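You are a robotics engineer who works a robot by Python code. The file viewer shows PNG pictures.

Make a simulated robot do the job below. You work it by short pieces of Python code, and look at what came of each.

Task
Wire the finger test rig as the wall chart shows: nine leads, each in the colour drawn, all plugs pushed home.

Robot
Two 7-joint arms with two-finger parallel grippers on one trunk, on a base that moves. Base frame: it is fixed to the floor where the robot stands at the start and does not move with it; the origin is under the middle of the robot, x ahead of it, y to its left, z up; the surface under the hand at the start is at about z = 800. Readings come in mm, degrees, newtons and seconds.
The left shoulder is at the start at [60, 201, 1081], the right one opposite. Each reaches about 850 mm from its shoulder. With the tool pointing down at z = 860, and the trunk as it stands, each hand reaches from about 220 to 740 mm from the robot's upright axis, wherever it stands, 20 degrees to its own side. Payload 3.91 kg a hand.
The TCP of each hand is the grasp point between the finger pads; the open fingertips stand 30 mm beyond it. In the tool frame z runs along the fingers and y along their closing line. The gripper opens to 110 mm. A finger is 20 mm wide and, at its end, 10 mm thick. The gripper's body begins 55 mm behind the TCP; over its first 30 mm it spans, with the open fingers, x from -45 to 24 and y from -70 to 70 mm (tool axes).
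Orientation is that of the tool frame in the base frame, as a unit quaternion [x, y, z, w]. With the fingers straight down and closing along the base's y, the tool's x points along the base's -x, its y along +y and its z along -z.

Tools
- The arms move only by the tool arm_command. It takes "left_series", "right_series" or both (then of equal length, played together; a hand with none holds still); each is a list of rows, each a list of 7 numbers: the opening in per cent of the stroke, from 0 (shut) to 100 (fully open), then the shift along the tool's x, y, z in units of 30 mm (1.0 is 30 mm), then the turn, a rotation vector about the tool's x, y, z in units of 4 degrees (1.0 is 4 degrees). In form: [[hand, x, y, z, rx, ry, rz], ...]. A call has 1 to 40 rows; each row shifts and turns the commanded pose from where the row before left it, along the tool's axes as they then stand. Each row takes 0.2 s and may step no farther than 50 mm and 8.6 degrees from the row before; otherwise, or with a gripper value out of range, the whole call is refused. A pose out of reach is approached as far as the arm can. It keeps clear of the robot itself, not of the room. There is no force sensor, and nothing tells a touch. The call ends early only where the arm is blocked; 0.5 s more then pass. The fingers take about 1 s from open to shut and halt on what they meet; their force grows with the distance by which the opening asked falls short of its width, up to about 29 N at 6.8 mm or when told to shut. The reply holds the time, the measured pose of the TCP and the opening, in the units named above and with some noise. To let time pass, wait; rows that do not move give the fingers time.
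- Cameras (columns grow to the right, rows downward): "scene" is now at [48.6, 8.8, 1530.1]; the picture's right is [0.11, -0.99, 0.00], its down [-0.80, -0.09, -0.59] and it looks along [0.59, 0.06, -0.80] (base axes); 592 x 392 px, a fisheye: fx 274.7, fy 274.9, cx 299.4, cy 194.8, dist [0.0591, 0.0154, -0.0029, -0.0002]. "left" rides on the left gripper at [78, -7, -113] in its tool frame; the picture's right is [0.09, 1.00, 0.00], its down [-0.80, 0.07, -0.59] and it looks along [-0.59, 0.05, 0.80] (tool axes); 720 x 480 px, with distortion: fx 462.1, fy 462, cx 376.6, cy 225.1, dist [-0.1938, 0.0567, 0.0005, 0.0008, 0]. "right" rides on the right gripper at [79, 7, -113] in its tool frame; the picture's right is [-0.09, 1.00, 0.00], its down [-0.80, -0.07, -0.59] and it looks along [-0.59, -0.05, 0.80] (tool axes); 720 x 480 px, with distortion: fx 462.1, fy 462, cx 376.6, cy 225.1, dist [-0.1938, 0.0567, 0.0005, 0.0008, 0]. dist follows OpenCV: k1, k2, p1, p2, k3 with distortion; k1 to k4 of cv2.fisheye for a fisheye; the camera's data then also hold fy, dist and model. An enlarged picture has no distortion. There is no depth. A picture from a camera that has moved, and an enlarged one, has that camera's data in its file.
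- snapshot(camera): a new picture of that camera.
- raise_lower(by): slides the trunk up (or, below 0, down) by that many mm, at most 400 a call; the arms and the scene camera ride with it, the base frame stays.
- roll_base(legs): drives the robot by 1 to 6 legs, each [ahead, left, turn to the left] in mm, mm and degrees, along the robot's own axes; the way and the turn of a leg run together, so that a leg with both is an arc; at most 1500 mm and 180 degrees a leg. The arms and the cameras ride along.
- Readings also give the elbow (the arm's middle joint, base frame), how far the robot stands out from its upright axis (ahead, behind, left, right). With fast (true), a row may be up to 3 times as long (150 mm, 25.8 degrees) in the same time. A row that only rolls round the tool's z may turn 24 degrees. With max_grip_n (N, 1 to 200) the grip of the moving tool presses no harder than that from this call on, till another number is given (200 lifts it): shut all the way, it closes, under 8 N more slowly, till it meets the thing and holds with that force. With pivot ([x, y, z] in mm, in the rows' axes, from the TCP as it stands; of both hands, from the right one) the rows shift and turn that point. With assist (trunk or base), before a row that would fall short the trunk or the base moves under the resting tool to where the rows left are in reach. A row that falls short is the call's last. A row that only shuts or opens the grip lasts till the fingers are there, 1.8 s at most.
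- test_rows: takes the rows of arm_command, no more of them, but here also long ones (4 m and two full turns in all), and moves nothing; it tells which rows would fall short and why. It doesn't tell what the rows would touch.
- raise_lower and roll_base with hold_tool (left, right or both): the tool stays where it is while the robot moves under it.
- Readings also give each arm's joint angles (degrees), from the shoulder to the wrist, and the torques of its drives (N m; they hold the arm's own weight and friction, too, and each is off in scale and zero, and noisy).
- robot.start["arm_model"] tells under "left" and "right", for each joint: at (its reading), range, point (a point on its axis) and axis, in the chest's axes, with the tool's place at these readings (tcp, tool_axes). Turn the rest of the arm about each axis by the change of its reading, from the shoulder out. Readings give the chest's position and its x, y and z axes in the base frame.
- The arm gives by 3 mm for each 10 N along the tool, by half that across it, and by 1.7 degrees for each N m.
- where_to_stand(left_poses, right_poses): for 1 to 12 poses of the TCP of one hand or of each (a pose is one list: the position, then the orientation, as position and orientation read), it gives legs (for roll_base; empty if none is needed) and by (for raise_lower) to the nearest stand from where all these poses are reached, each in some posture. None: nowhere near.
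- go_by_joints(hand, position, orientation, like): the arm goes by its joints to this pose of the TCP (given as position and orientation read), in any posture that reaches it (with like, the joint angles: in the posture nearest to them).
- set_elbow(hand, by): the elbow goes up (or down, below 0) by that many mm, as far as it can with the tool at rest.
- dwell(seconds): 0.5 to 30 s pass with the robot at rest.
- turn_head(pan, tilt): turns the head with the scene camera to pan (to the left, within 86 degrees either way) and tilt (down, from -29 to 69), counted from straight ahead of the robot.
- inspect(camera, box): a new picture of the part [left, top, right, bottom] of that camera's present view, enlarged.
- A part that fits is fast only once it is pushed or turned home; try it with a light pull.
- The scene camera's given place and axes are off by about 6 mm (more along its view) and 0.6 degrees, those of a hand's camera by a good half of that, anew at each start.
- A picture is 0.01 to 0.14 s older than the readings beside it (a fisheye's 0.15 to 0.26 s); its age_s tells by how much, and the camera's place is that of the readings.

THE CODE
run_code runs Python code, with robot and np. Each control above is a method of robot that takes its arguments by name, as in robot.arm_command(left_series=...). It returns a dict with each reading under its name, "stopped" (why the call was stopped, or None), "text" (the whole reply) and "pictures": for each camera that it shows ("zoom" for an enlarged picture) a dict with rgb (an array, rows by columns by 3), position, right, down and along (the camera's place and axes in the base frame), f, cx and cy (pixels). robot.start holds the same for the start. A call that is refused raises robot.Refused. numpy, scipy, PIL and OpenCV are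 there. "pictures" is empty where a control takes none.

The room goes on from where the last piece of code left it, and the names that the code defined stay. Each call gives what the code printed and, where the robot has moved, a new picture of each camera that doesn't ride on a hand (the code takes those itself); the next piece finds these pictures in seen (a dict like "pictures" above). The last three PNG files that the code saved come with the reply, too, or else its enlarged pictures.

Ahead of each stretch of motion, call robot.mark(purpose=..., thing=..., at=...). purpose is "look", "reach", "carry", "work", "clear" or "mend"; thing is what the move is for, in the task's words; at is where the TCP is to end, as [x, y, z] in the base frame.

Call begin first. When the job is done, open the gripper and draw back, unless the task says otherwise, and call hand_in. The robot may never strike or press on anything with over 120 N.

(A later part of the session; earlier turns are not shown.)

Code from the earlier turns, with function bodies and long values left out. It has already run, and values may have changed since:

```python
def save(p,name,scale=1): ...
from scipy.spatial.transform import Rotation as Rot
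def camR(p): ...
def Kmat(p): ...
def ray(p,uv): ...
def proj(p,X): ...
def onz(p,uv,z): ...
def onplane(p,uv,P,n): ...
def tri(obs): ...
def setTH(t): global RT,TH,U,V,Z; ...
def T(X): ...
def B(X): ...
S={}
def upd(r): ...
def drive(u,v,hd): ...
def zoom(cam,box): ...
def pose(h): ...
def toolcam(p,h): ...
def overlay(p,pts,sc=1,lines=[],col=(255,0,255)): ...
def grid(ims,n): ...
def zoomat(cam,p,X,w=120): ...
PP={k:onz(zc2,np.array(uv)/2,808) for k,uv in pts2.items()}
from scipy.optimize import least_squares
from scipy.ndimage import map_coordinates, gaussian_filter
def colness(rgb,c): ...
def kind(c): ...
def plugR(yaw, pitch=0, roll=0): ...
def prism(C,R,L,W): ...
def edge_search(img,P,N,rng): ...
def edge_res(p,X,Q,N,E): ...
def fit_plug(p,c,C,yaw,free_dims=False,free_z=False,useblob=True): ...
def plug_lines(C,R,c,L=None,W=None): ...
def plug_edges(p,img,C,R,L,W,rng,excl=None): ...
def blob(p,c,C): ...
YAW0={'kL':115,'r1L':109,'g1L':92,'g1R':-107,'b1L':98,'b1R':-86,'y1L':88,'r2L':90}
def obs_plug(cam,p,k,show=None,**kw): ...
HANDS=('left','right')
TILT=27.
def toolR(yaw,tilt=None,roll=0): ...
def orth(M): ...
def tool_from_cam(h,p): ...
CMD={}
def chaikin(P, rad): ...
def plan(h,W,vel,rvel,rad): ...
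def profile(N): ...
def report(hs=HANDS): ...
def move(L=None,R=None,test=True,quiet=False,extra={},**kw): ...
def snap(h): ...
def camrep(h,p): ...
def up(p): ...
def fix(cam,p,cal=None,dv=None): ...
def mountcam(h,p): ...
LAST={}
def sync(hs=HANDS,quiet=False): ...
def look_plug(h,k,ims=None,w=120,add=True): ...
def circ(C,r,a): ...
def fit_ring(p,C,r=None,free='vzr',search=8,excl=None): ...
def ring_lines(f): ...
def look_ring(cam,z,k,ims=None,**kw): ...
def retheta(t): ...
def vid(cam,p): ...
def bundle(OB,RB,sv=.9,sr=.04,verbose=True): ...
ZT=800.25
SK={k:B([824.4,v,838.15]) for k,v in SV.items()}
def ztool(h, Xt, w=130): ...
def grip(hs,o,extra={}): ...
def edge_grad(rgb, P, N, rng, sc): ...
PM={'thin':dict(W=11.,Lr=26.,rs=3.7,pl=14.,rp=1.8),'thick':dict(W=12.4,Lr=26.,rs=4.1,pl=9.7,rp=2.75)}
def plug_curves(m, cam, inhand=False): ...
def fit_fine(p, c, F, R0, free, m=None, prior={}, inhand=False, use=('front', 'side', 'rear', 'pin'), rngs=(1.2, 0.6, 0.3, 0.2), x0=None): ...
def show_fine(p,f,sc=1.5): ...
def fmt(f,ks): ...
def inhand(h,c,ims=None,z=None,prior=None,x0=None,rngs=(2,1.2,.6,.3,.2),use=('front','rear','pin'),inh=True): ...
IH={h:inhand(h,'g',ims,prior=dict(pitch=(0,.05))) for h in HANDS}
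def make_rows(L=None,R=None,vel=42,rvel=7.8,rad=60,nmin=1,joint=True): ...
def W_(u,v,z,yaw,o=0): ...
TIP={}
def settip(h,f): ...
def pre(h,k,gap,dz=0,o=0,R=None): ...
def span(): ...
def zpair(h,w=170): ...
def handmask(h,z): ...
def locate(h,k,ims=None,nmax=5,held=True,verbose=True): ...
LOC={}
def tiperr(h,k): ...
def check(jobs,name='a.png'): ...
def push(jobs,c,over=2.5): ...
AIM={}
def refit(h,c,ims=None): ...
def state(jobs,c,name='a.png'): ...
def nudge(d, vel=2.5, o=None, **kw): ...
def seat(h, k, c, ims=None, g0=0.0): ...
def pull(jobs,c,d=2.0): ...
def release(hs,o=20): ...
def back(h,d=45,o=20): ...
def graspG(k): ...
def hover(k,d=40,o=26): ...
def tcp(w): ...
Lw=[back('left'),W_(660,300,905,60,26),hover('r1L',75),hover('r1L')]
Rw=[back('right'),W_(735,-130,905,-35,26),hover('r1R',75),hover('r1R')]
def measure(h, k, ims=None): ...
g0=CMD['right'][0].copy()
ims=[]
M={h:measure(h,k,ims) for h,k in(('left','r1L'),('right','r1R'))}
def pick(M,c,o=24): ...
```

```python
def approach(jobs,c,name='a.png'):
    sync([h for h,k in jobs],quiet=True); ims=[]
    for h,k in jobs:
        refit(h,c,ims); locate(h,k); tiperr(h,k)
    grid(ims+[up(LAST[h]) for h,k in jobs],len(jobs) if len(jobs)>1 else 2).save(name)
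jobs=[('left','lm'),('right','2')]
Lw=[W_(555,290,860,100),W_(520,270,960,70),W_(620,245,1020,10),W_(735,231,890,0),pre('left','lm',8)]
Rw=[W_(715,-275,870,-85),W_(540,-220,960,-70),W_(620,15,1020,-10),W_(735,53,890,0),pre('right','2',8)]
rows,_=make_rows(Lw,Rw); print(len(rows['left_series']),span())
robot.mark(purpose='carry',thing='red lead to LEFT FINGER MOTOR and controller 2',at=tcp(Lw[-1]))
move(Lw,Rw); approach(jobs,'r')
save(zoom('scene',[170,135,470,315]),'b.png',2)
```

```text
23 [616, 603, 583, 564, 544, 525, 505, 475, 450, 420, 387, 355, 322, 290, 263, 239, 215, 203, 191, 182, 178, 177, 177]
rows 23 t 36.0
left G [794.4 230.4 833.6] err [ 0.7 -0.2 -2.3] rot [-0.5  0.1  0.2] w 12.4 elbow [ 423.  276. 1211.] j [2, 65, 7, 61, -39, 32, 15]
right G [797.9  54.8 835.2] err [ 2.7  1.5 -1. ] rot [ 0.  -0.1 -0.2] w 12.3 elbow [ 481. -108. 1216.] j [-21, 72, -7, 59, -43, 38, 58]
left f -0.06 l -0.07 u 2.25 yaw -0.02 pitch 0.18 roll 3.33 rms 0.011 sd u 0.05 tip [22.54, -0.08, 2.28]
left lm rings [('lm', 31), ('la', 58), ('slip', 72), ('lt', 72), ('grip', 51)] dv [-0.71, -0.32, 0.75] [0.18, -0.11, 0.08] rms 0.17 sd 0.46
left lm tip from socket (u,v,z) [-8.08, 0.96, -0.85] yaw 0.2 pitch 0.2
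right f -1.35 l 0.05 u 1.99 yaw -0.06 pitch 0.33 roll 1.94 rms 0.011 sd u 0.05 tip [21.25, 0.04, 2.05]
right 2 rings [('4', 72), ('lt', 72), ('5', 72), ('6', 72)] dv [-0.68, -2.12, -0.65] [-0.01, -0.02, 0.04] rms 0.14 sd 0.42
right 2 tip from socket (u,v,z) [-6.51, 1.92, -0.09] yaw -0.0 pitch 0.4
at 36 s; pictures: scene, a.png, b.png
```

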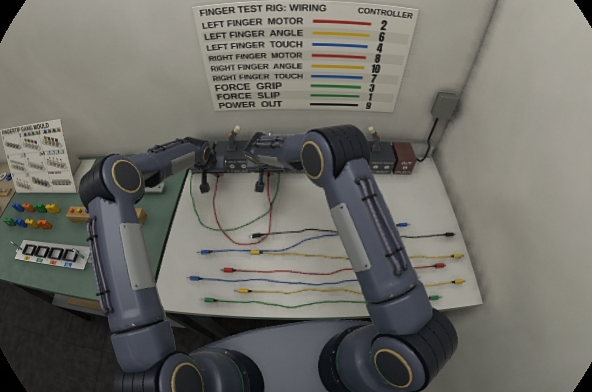

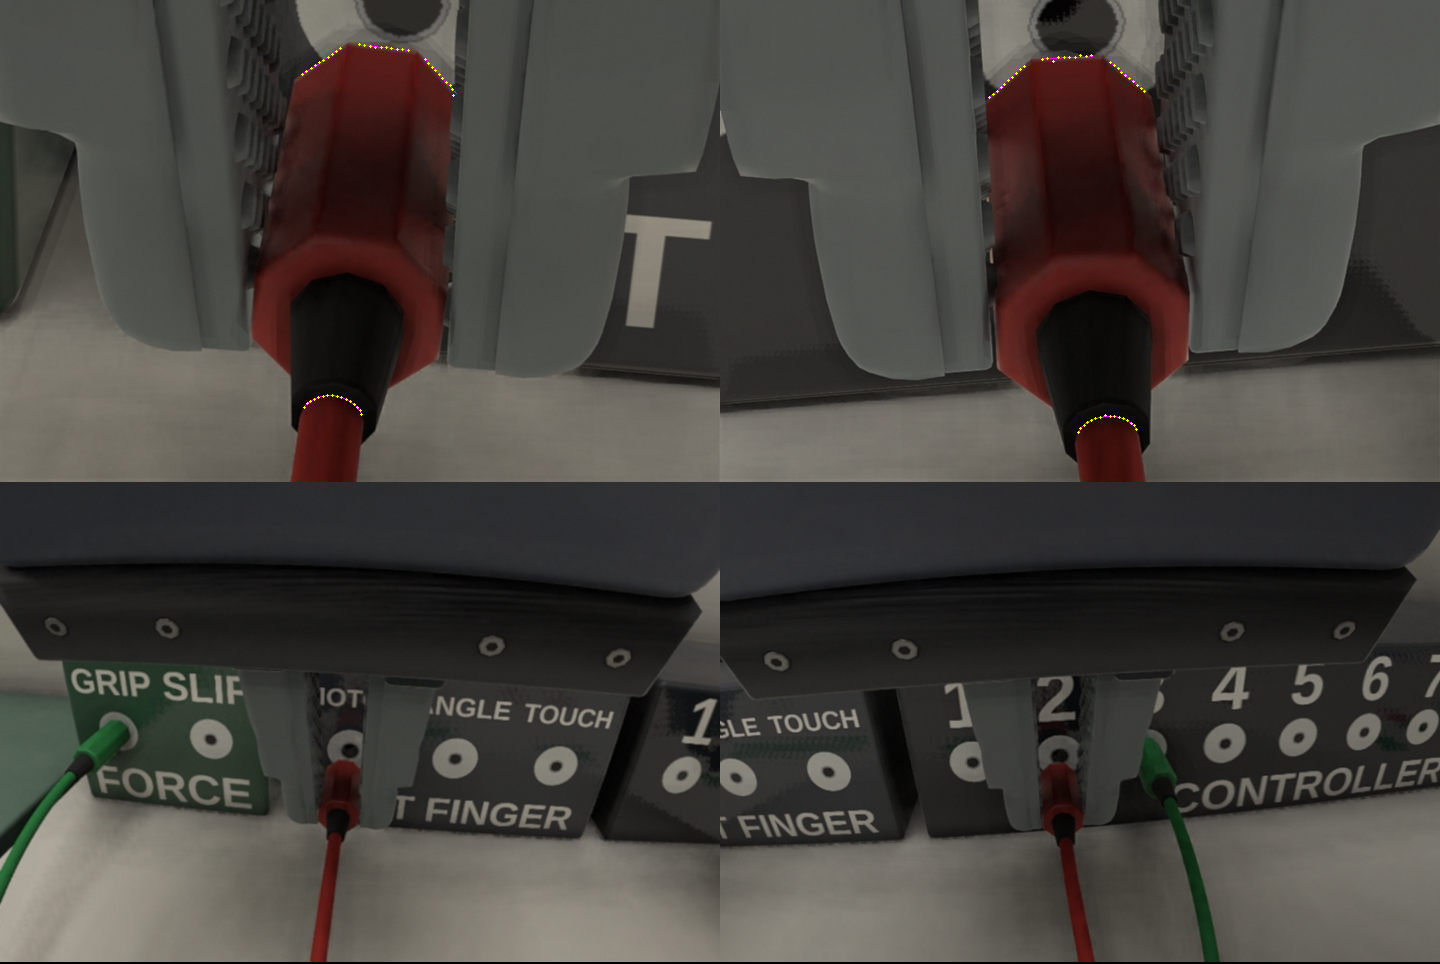

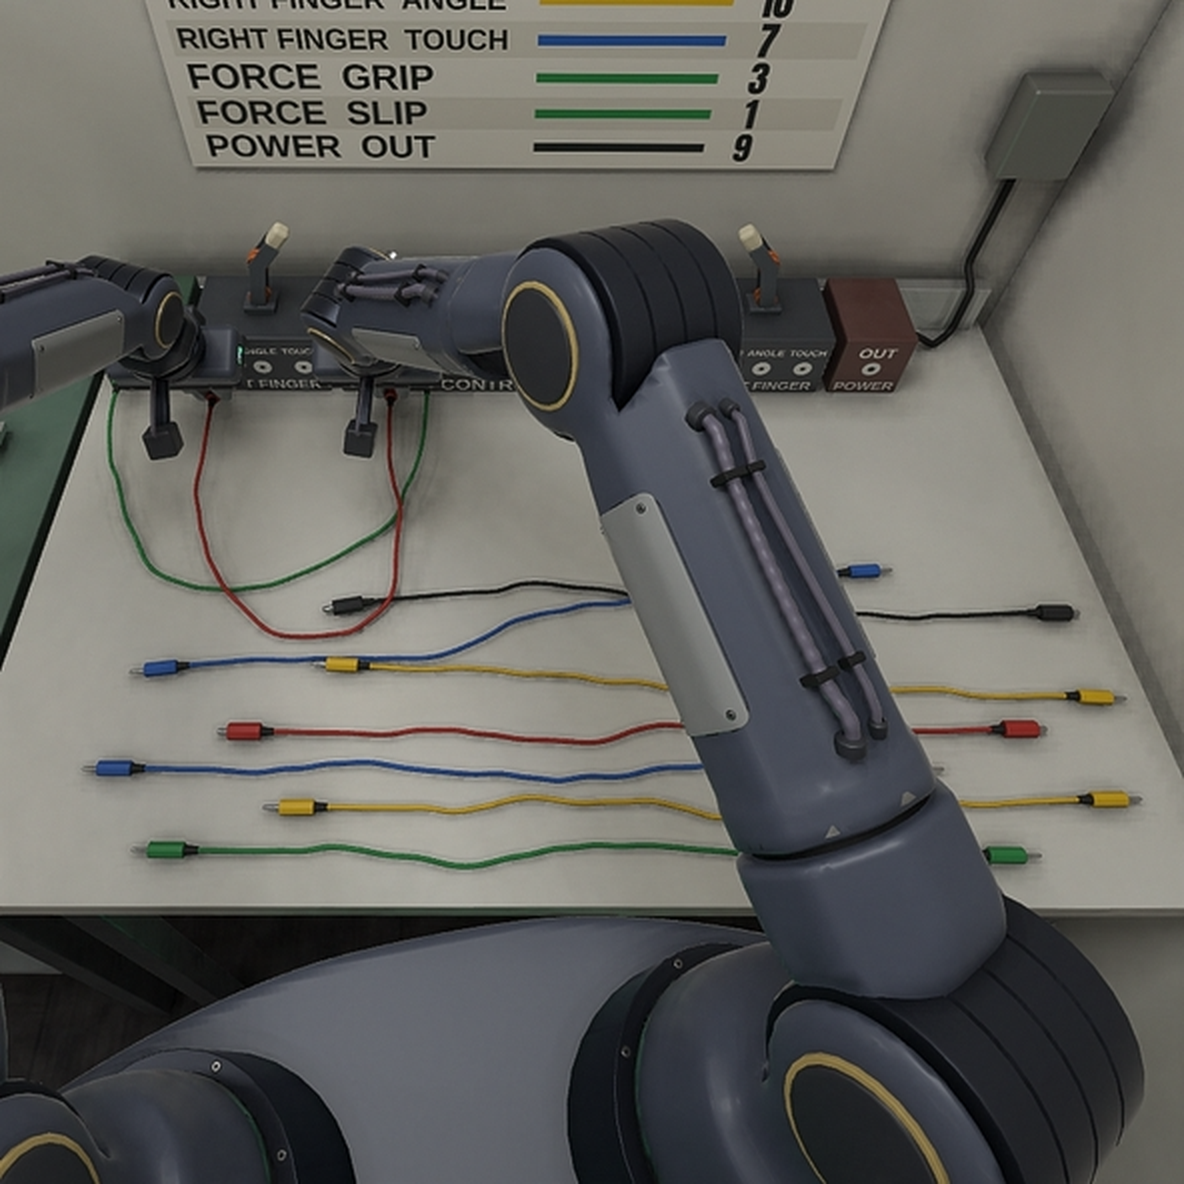

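```python
def lineup(jobs,tol=.9):
    for it in range(3):
        Wp={h:[pre(h,k,2.0)] for h,k in jobs}; move(Wp.get('left'),Wp.get('right'),vel=6,quiet=True); sync([h for h,k in jobs],quiet=True); e=[]
        for h,k in jobs: locate(h,k,verbose=False); assert len(LOC[h]['obs'])>=1; e.append(tiperr(h,k))
        if max(np.hypot(a[1],a[2]) for a in e)<tol+.5: return
    raise RuntimeError('lineup')
def home(jobs,c,over=7.5):
    push(jobs,c,over); sync([h for h,k in jobs],quiet=True); ims=[]; out=[]
    for h,k in jobs:
        locate(h,k,verbose=False); e=T(CMD[h][0]+CMD[h][1]@TIP[h][0]-SK[k])
        print(h,'depth by hand %.1f'%e[0],'from aim',np.round(T(CMD[h][0]-AIM[h][0]),2).tolist(),'J6',S[h+'_joint torques'][5]); out.append(seat(h,k,c,ims))
    grid(ims,2).save('b.png'); return out
lineup(jobs); gaps=home(jobs,'r')
```

```text
left lm tip from socket (u,v,z) [-2.62, -0.8, 0.74] yaw -0.5 pitch 0.1
right 2 tip from socket (u,v,z) [-3.21, -0.86, 0.01] yaw -0.0 pitch 0.4
rows 7 t 39.2
left G [812.  230.3 834.5] err [-7.3 -0.3 -1.4] rot [0.2 1.6 0.1] w 12.4 elbow [ 437.  265. 1190.] j [1, 70, 9, 52, -38, 38, 11]
right G [812.2  52.  835.8] err [-8.4 -1.3 -0.3] rot [-0.6  0.8 -0.1] w 12.3 elbow [ 493. -107. 1201.] j [-19, 75, -4, 52, -41, 42, 52]
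left depth by hand 9.0 from aim [-8.42, -0.02, 0.8] J6 -4.14
left lm GAP 0.64 ring dz 0.03 l 0.03 yaw 0.25 pitch -0.91 roll 3.50 rms 0.016
right depth by hand 8.6 from aim [-8.82, 0.07, 0.88] J6 -3.3
right 2 GAP 0.70 ring dz 0.02 l 0.05 yaw -0.08 pitch -0.32 roll 1.38 rms 0.014
at 39 s; pictures: scene, b.png
```

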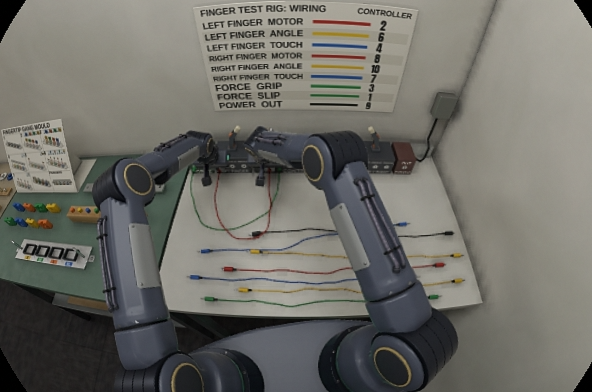

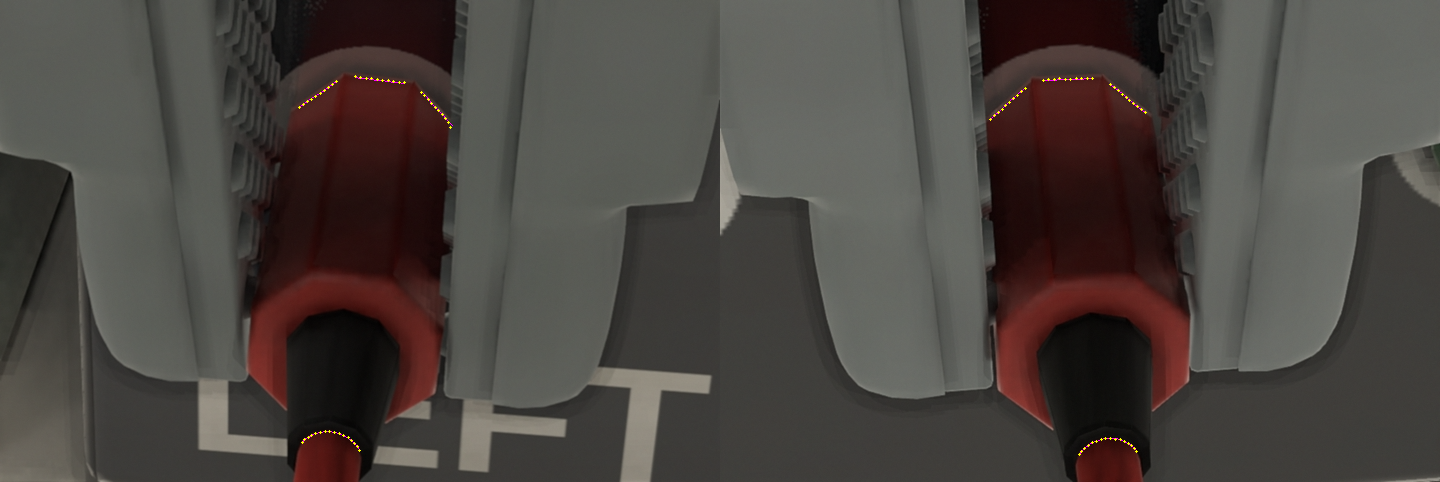

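```python
print(pull(jobs,'r'))
zq=zoom('scene',[205,195,305,265]); save(zq,'b.png',2)
```

```text
hand from aim [1.98, -0.02, 0.5] J6 0.16
left lm GAP 0.53 ring dz 0.02 l 0.23 yaw 0.44 pitch 0.39 roll 3.80 rms 0.018
   hand from aim [1.94, 0.05, 0.65] J6 0.36
right 2 GAP 0.89 ring dz 0.02 l 0.04 yaw -0.07 pitch 0.36 roll 1.95 rms 0.015
[np.float64(0.5275399174478271), np.float64(0.8933632493140863)]
at 40 s; pictures: scene, a.png, b.png
```

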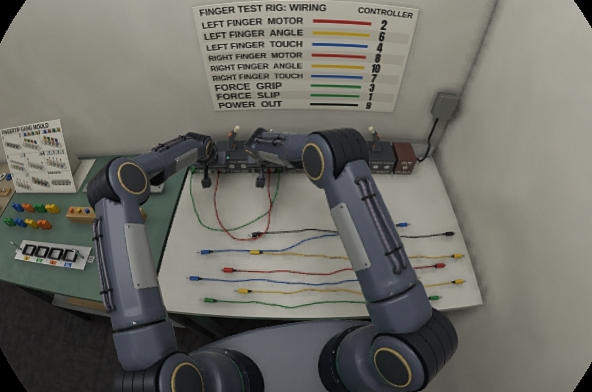

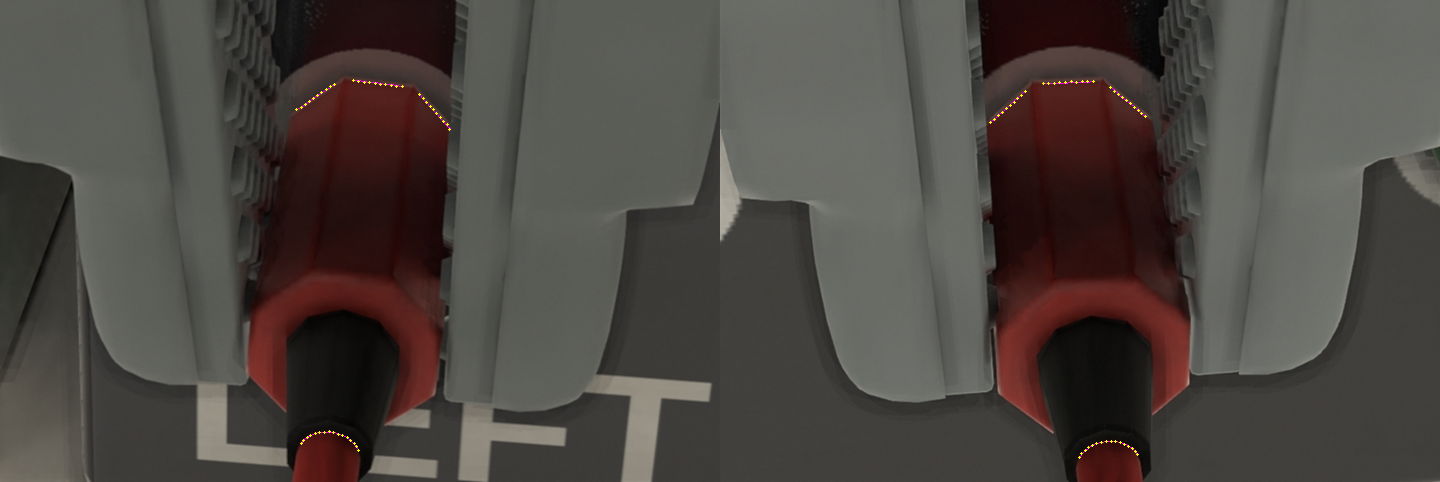

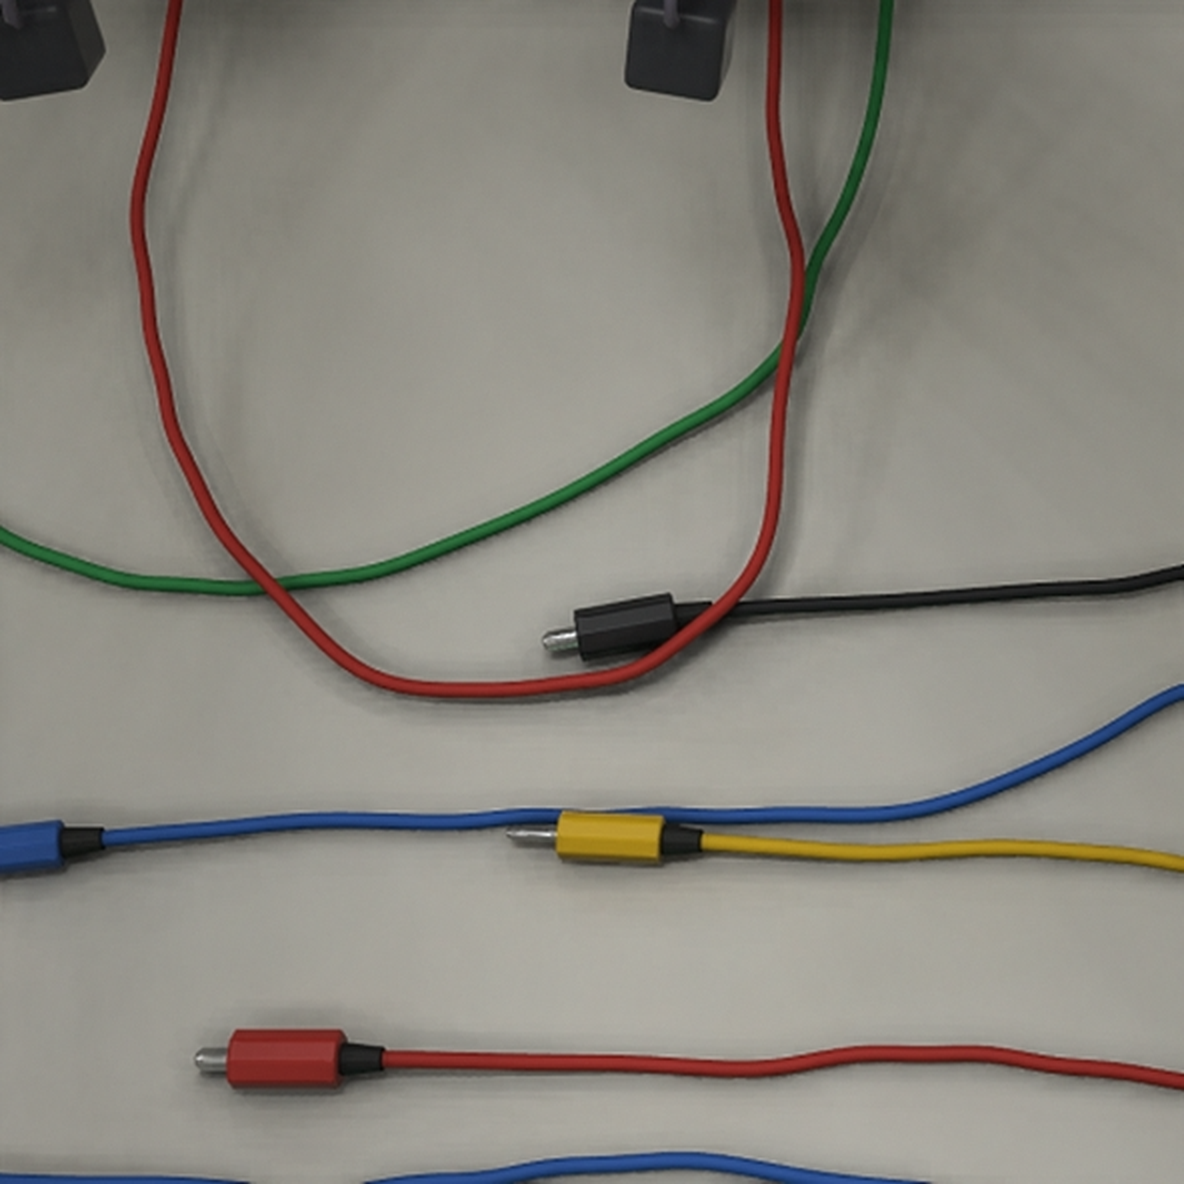

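```python
q=fix('scene',zq); print('red tip',T(onz(q,np.array([(400,686),(450,690),(500,689),(620,675)])/2,803))); print('kL',T(onz(q,np.array([(627,627),(545,640),(712,612)])/2,806.7)))
release(HANDS)
move([back('left',60),W_(720,235,930,15,22)],[back('right',60),W_(715,30,930,-10,22)],quiet=True)
robot.mark(purpose='reach',thing='black lead',at=B([558,-527,832]).tolist())
r=drive(106,-85,-10); print(r['stopped'],r['robot x, y, heading'],T([*r['robot x, y, heading'][:2],0]),r['stands out'])
sync(quiet=True); report()
PS=snap('scene'); zq=zoomat('scene',fix('scene',PS),B([580,120,803]),100); save(zq,'b.png',1.5)
```

```text
red tip [[555.2 139.5 803. ]
 [554.1 126.2 803. ]
 [554.4 113.1 803. ]
 [558.7  82.  803. ]]
kL [[570.9  80.9 806.7]
 [567.  102.2 806.7]
 [575.5  58.8 806.7]]
t 42.2 None {'left': 20.5, 'right': 20.0}
[-2.7519999174069, -42.25397801480077, -19.75]
None [126.4, -42.2, 11.2] [102.7 -85.    0. ] [665.0, 287.0, 313.0, 297.0]
left G [777.4 -31.2 929.6] err [-0.6 -1.3 -1.2] rot [-0.   0.2  0. ] w 21.1 elbow [ 443.  108. 1315.] j [-8, 46, -3, 82, -41, 34, 39]
right G [ 702.2 -223.1  927.2] err [-0.9 -1.5 -1.3] rot [0.1 0.2 0. ] w 21.2 elbow [ 367. -260. 1316.] j [-33, 55, -13, 80, -41, 42, 72]
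at 46 s; pictures: scene, b.png
```

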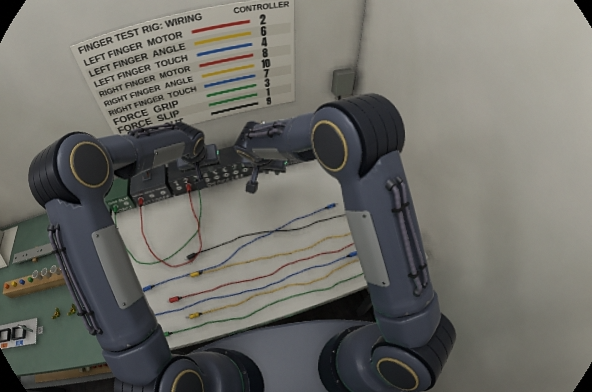

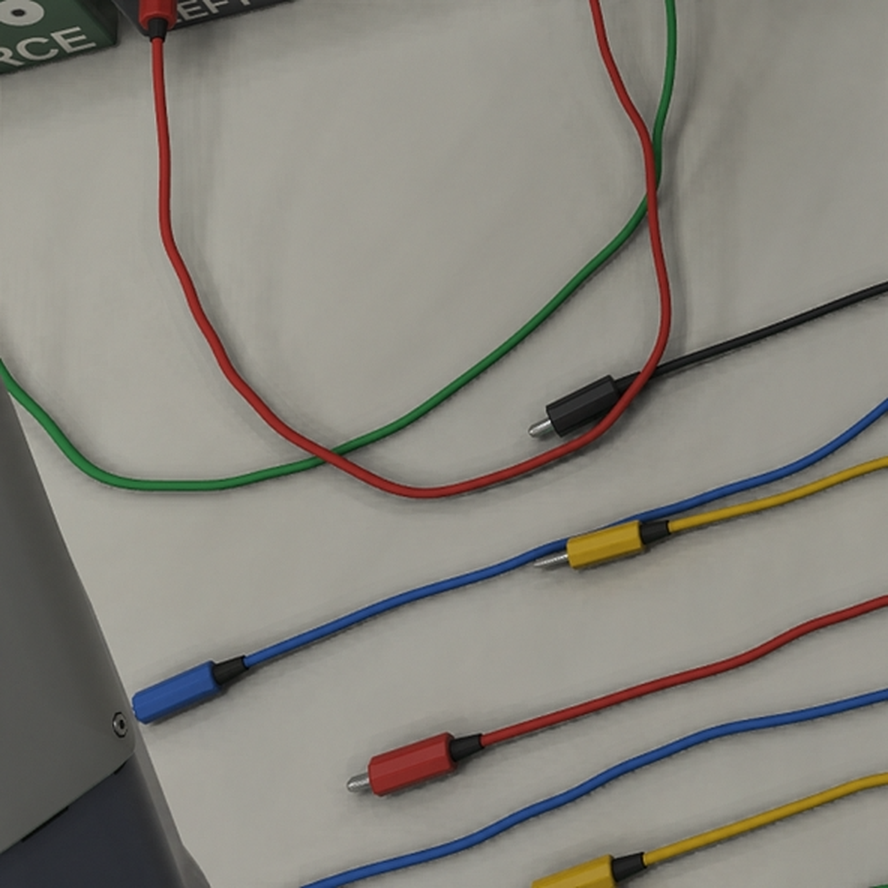

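```python
q=fix('scene',zq); print('red tip',T(onz(q,np.array([(410,492),(450,490),(500,475),(590,440)])/1.5,803))); print('kL',T(onz(q,np.array([(580,405),(530,434)])/1.5,806.7)))
PP['kL']=B([571,81,806.7]); YAW0['kL']=101; PP['kR']=B([558,-538,806.7]); YAW0['kR']=-89
Rp=toolR(90,12); Gp=B([554,122,803.2])
Lw=[(B([640,60,910]),toolR(55,18),22),(Gp-75*Rp[:,2],Rp,22),(Gp-35*Rp[:,2],Rp,22)]
Rw=[W_(620,-400,915,-55,26),hover('kR',75),hover('kR')]
robot.mark(purpose='reach',thing='red loop lying over the black plug, and the black lead\'s right plug',at=tcp(Lw[-1]))
move(Lw,Rw); sync()
grid([up(LAST['left']),up(LAST['right'])],2).save('a.png')
zp=zoomat('left',fix('left',LAST['left']),Gp,200); zk=zoomat('right',fix('right',LAST['right']),PP['kR'],150)
grid([up(overlay(fix('left',zp),[Gp,Gp+V*10,Gp-V*10])),up(zk)],2).save('b.png')
```

```text
red tip [[558.5 149.1 803. ]
 [554.1 134.4 803. ]
 [553.9 115.8 803. ]
 [556.9  81.4 803. ]]
kL [[571.3  82.7 806.7]
 [565.3 102.3 806.7]]
rows 16 t 49.8
left G [554.  112.6 836.2] err [-0.  -2.1 -1.2] rot [-0.3 -0.1  0.2] w 21.1 elbow [ 405.   79. 1342.] j [-20, 42, -32, 113, -22, 31, 116]
right G [ 555.6 -521.4  840.8] err [-2.1 -1.3 -0.6] rot [ 0.1 -0.2 -0.1] w 25.0 elbow [ 384. -334. 1303.] j [-17, 53, -35, 95, -35, 33, 104]
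left cam-derived err [-0.6 -1.9  1.1] [-0.14, 0.1, 0.37]
right cam-derived err [-0.9 -0.9  1.1] [-0.01, -0.36, -0.2]
at 50 s; pictures: scene, a.png, b.png
```

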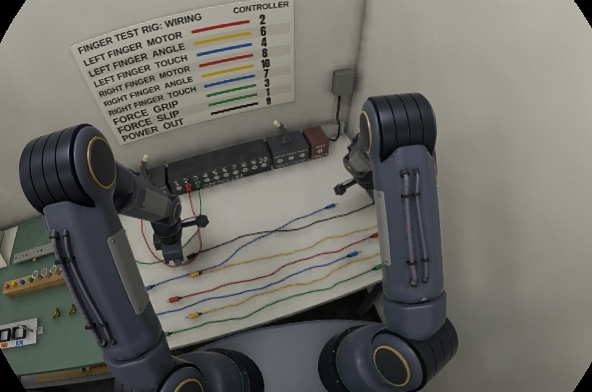

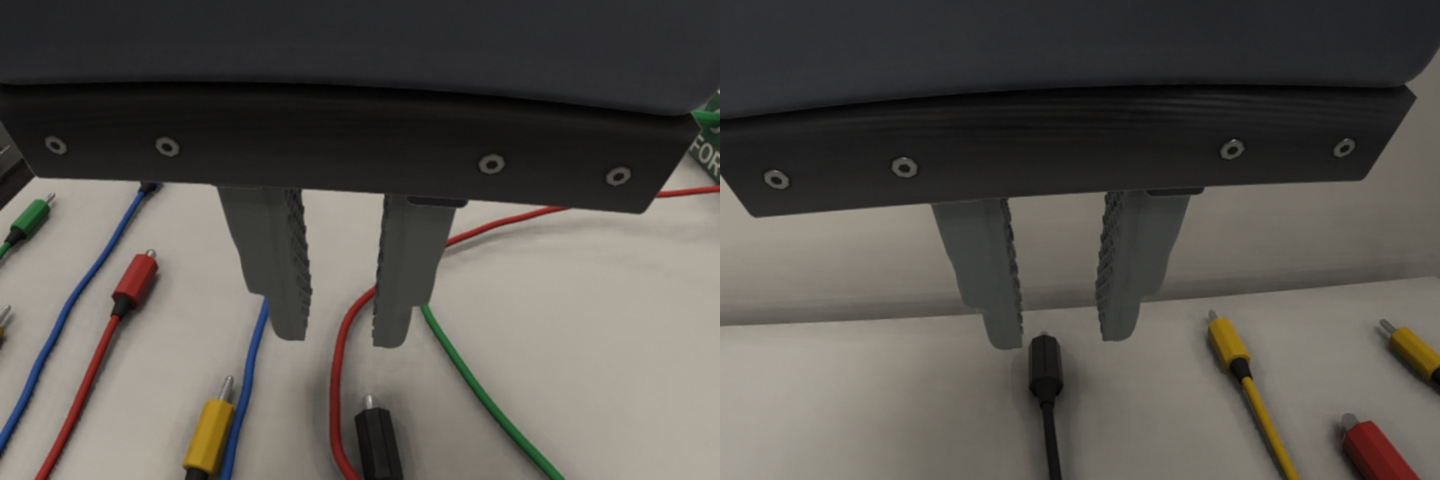

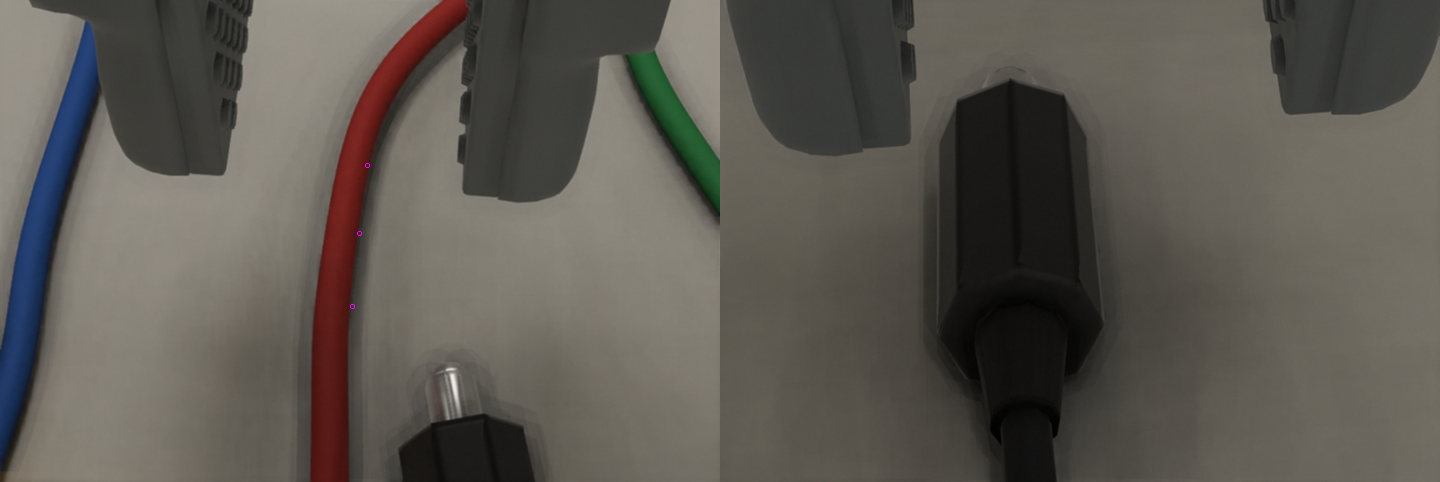

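```python
Gp=B([552.2,123,803.3])
move([(Gp-12*Rp[:,2],Rp,17),(Gp,Rp,17)],vel=15,quiet=True)
grip(['left'],2.3)
Lw=[(B([560,130,832]),Rp,2.3),(B([600,185,832]),toolR(80,12),2.3),(B([608,195,812]),toolR(78,12),2.3)]
robot.mark(purpose='carry',thing='red loop off the black plug',at=tcp(Lw[-1]))
move(Lw,vel=28,rad=30); sync(['left'],quiet=True)
up(LAST['left']).save('a.png')
PS=snap('scene'); zq=zoomat('scene',fix('scene',PS),B([600,120,803]),120); save(zq,'b.png',1.5)
```

```text
t 53.5 None {'left': 3.8}
rows 6 t 55.7
left G [606.6 194.1 810.4] err [-1.4 -0.9 -1.6] rot [ 0.4 -0.1 -0.3] w 3.9 elbow [ 443.  131. 1314.] j [-4, 44, -28, 104, -26, 28, 94]
at 56 s; pictures: scene, a.png, b.png
```

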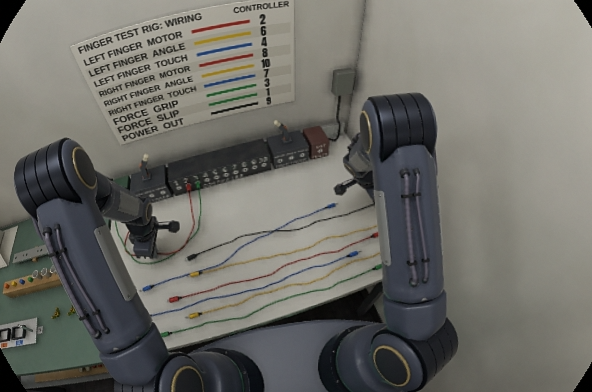

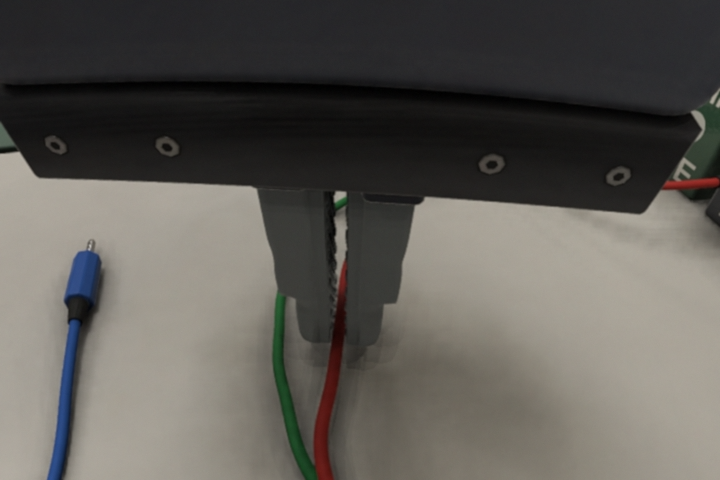

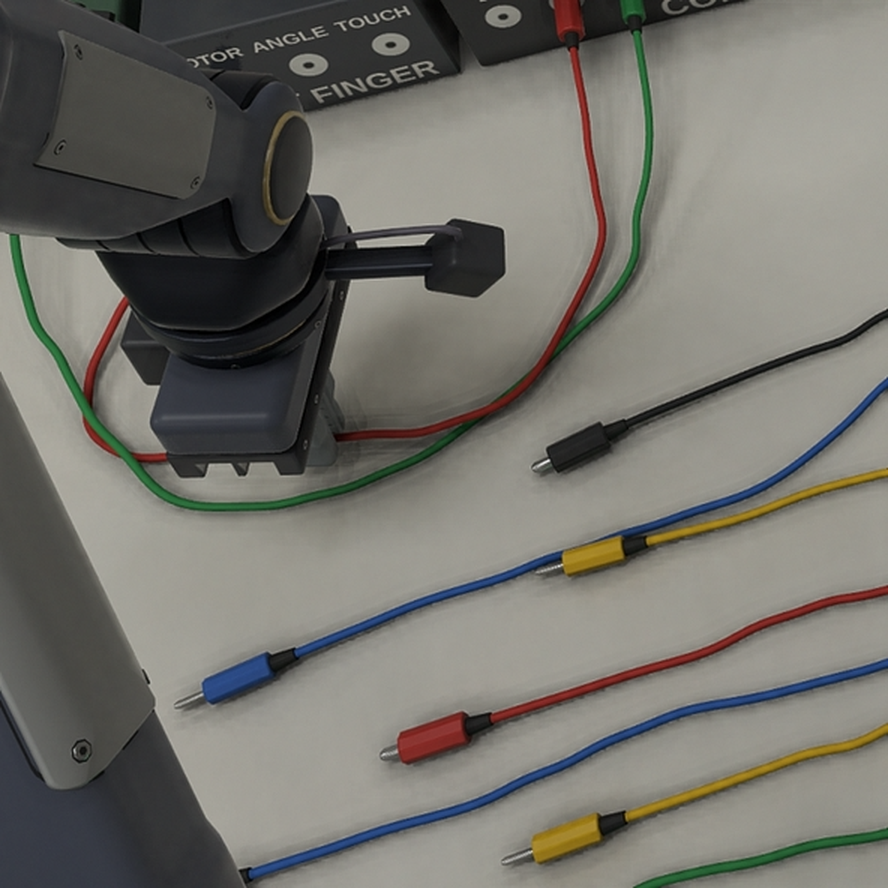

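```python
def visfaces(m,cam):
    a=np.radians(45*np.arange(-2,7)); vis=[i-2 for i in range(9) if np.cos(a[i])*cam[1]+np.sin(a[i])*cam[2]>m['W']/2]
    return vis   # face j has its normal at 45*j degrees
def plug_curves(m,cam,inhand=False,vis=(1,2,3)):
    r=m['W']/2/np.cos(np.radians(22.5)); vert=lambda d:np.array([0,r*np.cos(np.radians(d)),r*np.sin(np.radians(d))]); C=[]
    for j in vis:
        if np.cos(np.radians(45*j))*cam[1]+np.sin(np.radians(45*j))*cam[2]<-1e9: continue
        C.append(('front',vert(45*j-22.5)+np.linspace(.15,.85,10)[:,None]*(vert(45*j+22.5)-vert(45*j-22.5))))
    for d in(45*vis[0]-22.5,45*vis[-1]+22.5): C.append(('side',vert(d)+np.linspace(-.6,-9 if inhand else -22,14)[:,None]*[1,0,0]))
    ro=np.radians(m.get('roll',0))
    b=np.radians(np.linspace(25,155,16))-ro; C.append(('rear',np.c_[np.full(16,-m['Lr']),m['rs']*np.cos(b),m['rs']*np.sin(b)]))
    c=np.array([m['pl']-m['rp'],0,0]); d=c-cam; d/=np.linalg.norm(d); e1=np.cross([0,np.sin(ro),np.cos(ro)],d); e1/=np.linalg.norm(e1); e2=np.cross(d,e1)
    b=np.radians(np.linspace(0,180,13) if m['pl']>12 else np.linspace(60,120,7)); C.append(('pin',c+m['rp']*(np.outer(np.cos(b),e1)+np.outer(np.sin(b),e2))))
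    return C
def fit_fine(p,c,F,R0,free,m=None,prior={},inhand=False,use=('front','side','rear','pin'),rngs=(1.2,.6,.3,.2),x0=None):
    m=dict(m or PM[kind(c)]); x=dict(f=0.,l=0.,u=0.,yaw=0.,pitch=0.,roll=0.,**m); x.update(x0 or {}); rgb=p['rgb'].astype(float)
    if c=='k': rgb=60*np.log(rgb+10)
    rgb=gaussian_filter(rgb,(.9,.9,0) if c=='k' else(.7,.7,0))
    def frame(x): return F+R0@[x['f'],x['l'],x['u']],R0@Rot.from_euler('ZYX',[x['yaw'],-x['pitch'],x['roll']],degrees=True).as_matrix()
    def geo(x,vis):
        O,R=frame(x); return O,R,[(n,proj(p,X@R.T+O)) for n,X in plug_curves(x,(p['position']-O)@R,inhand,vis) if n in use]
    sc=p['f']/((F-p['position'])@p['along'])
    for rng in rngs:
        O,R=frame(x); cam=(p['position']-O)@R; vis=visfaces(x,cam)
        if inhand: vis=[j for j in vis if np.cos(np.radians(45*j))*cam[1]+np.sin(np.radians(45*j))*cam[2]>.3*np.hypot(cam[1],cam[2])]
        O,R,cs=geo(x,vis); P=np.concatenate([q for n,q in cs]); t=np.concatenate([np.gradient(q,axis=0) for n,q in cs]); N=np.c_[t[:,1],-t[:,0]]; N/=np.linalg.norm(N,axis=1)[:,None]
        wt=np.concatenate([np.full(len(q),{'pin':.4,'rear':.6}.get(n,1)) for n,q in cs])
        Q,ok=edge_grad(rgb,P,N,rng*sc,sc)
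        def f(y):
            z=dict(x);z.update(zip(free,y)); P=np.concatenate([q for n,q in geo(z,vis)[2]])
            r=(((P-Q)*N).sum(1)*wt)[ok]/sc/.05; k=max(1,rng*4)
            r=np.sign(r)*k*np.sqrt(np.log1p((r/k)**2))
            return np.r_[r,[(z[a]-v)/s for a,(v,s) in prior.items()]]
        s=least_squares(f,[x[a] for a in free]); x.update(zip(free,s.x))
    O,R,cs=geo(x,vis); sd=np.sqrt(np.diag(np.linalg.pinv(s.jac.T@s.jac)))
    return dict(x=x,F=O,R=R,cs=cs,Q=Q[ok],rms=float(np.median(abs(s.fun))*.05),cost=(2*s.cost+1.5*(~ok).sum())/len(ok),sd=dict(zip(free,sd)),tip=O+R[:,0]*x['pl'])
_col=colness
def colness(rgb,c):
    if c=='k': return np.clip((75-rgb.astype(float).mean(-1))/36,0,1)
    return _col(rgb,c)
def measure(h,k,ims=None):
    c=k[0]; p=fix(h,LAST[h]); z=zoomat(h,p,PP[k],220); q=fix(h,z); f=fit_plug(q,c,PP[k],YAW0[k])
    R0=plugR(f['yaw']); z=zoomat(h,p,f['C']-R0[:,0]*3,140); q=fix(h,z)
    g=min((fit_fine(q,c,f['C']+R0[:,0]*12.2,R0,['f','l','u','yaw','roll'],prior=dict(u=(0,1.5),roll=(0,20)),x0=dict(roll=r0,f=f0)) for r0 in(-18,0,18) for f0 in((0,-2.5,2.5) if c=='k' else(0,))),key=lambda g:g['cost'])
    C=g['F']-g['R'][:,0]*12.2; yaw=f['yaw']+g['x']['yaw']; ro=(g['x']['roll']+22.5)%45-22.5
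    g['h']=PM[kind(c)]['W']/2/np.cos(np.radians(22.5))*np.cos(np.radians(22.5-abs(ro)))
    print(h,k,T(C),'moved',T(C-PP[k]),'yaw %.1f'%yaw,fmt(g,['f','l','u','roll']),'cost %.2f'%g['cost'],'table %.1f'%(C[2]-g['h']))
    if ims is not None: ims.append(up(show_fine(q,g,1)))
    return C,yaw,g
q=fix('scene',zq); a,b=onz(q,np.array([(578,447),(533,467)])/1.5,806.7); print(T(a),T(b)); PP['kL']=a; d=T(b-a); YAW0['kL']=np.degrees(np.arctan2(d[1],d[0]))
release(['left'],16)
Lw=[back('left',45,20),hover('kL',65),hover('kL')]
robot.mark(purpose='reach',thing='left plug of the black lead',at=tcp(Lw[-1]))
move(Lw,vel=32,rad=30); sync()
ims=[]; M={h:measure(h,k,ims) for h,k in(('left','kL'),('right','kR'))}
grid(ims+[up(LAST['left']),up(LAST['right'])],2).save('a.png')
```

```text
[567.1  81.3 806.7] [563.9 102.4 806.7]
t 56.4 None {'left': 15.9}
rows 9 t 59.3
left G [569.8  64.  839.2] err [-0.1  0.3 -2.1] rot [-0.4  0.5 -0.1] w 25.6 elbow [ 414.  -13. 1311.] j [-33, 56, -34, 101, -21, 48, 134]
left cam-derived err [0.7 0.4 0. ] [-0.35, 0.39, -0.09]
right cam-derived err [ 0.1 -0.1  0.3] [0.02, 0.0, 0.05]
left kL [568.3  79.3 806.4] moved [ 1.1 -2.1 -0.3] yaw 101.4 f 4.95 l 0.05 u -0.28 roll 3.63 rms 0.010 cost 0.94 table 799.8
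right kR [ 560.9 -539.1  807.1] moved [ 2.9 -1.1  0.4] yaw -89.9 f -0.11 l 0.01 u 0.36 roll 0.93 rms 0.023 cost 0.37 table 800.6
at 59 s; pictures: scene, a.png
```

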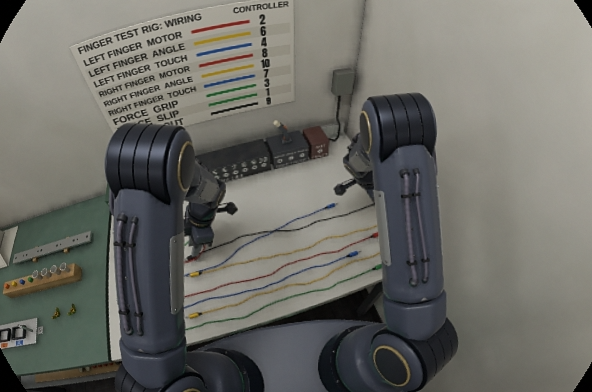

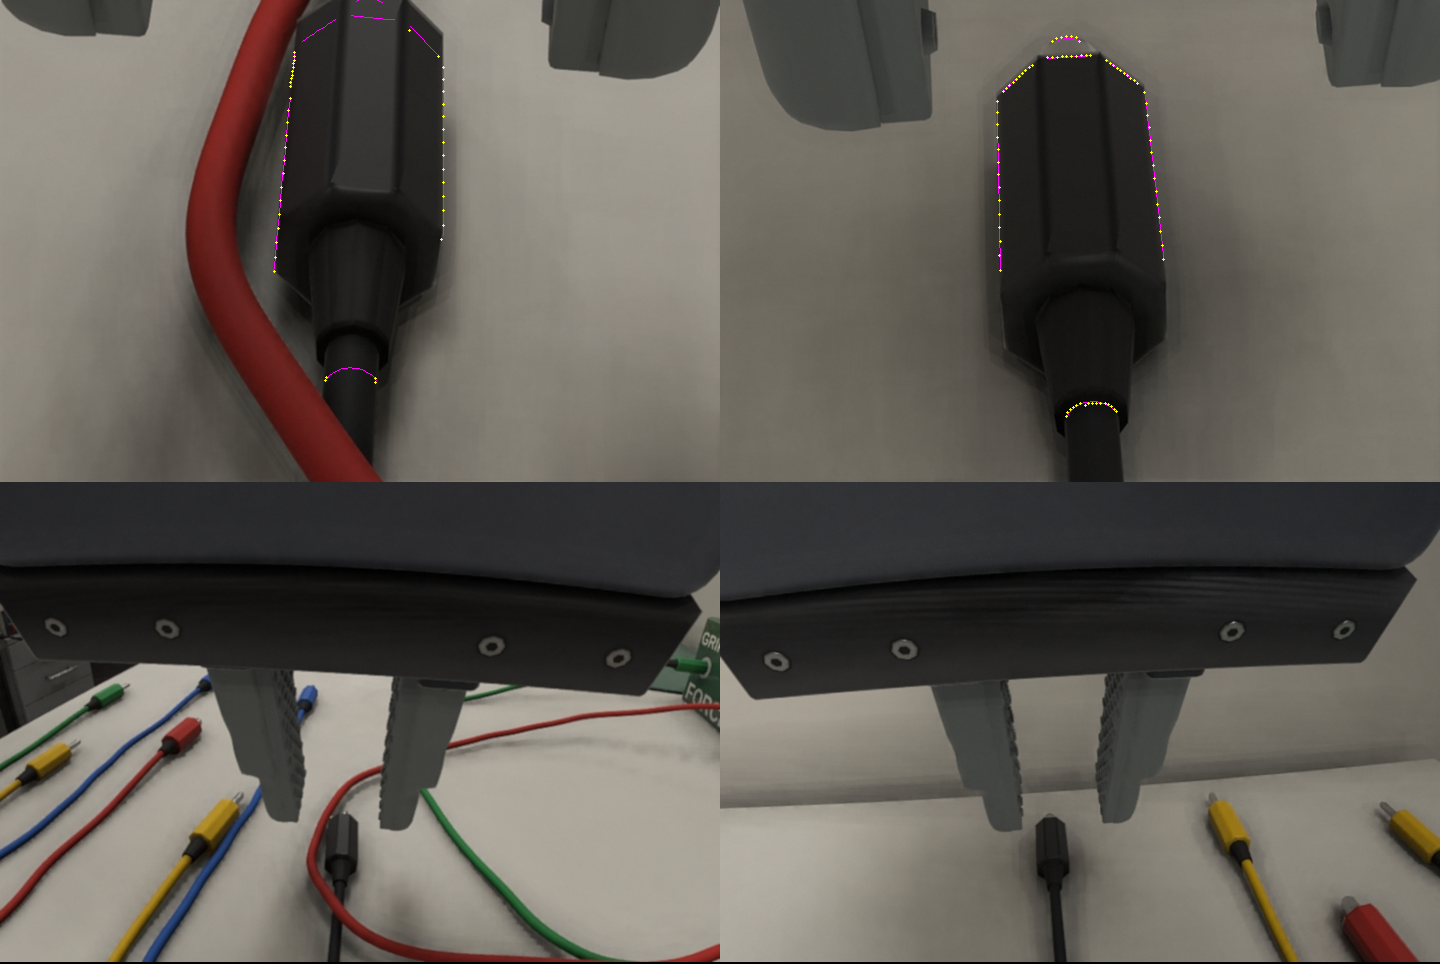

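```python
def pick(M,c,o=24):
    Wp={}
    for h,(C,yaw,g) in M.items():
        P,R=tool_from_cam(h,LAST[h]); CMD[h][0]=P+30*R[:,2]; CMD[h][1]=R
        G=C-0.8*plugR(yaw)[:,0]; G[2]=C[2]-g['h']+1.2+10*np.sin(np.radians(TILT)); R=toolR(yaw)
        Wp[h]=[(G-14*R[:,2],R,o),(G,R,o)]
    rows,new=make_rows(Wp.get('left'),Wp.get('right'),vel=15,rad=10)
    for k in rows: rows[k]+=[[o/1.1,0,0,0,0,0,0],[0,0,0,0,0,0,0]]
    t=robot.test_rows(**rows)['text']; assert 'every row is in reach' in t,t
    r=upd(robot.arm_command(**rows)); CMD.update(new)
    for h in M: CMD[h][2]=0
    print(r['stopped'],r['t']); report(list(M)); sync(list(M)); ims=[]
    for h in M:
        z=ztool(h,[0,0,30],150)
        IH[h]=min((inhand(h,c,None,z=z,prior=dict(pitch=(0,.1),roll=(0,8)),use=('front','rear','pin') if c not in 'rk' else('front','rear'),x0=dict(u=u0,f=f0),rngs=(1.5,.8,.4,.2)) for u0,f0 in((.5,0),(2,0))),key=lambda f:f['cost']); settip(h,IH[h])
        ims.append(up(show_fine(fix(h,mountcam(h,z)),IH[h],1)))
    grid(ims,2).save('a.png')
robot.mark(purpose='reach',thing='right plug of the black lead',at=(M['right'][0]-30*toolR(-90)[:,2]).tolist())
pick({'right':M['right']},'k')
```

```text
None 61.2
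right G [ 562.  -537.8  806. ] err [ 1.   0.5 -0.3] rot [-0.1  0.6  0.3] w 12.2 elbow [ 404. -344. 1271.] j [-13, 58, -35, 91, -34, 31, 103]
right cam-derived err [1.2 0.5 0. ] [-0.23, 0.42, 0.36]
right f 5.86 l -0.30 u -3.50 yaw -0.51 pitch -0.03 roll 4.28 rms 0.016 sd u 0.17 tip [28.46, -0.39, -3.5]
right f 6.15 l -0.29 u -3.66 yaw 0.17 pitch -0.03 roll 4.55 rms 0.015 sd u 0.17 tip [28.75, -0.26, -3.66]
at 61 s; pictures: scene, a.png
```

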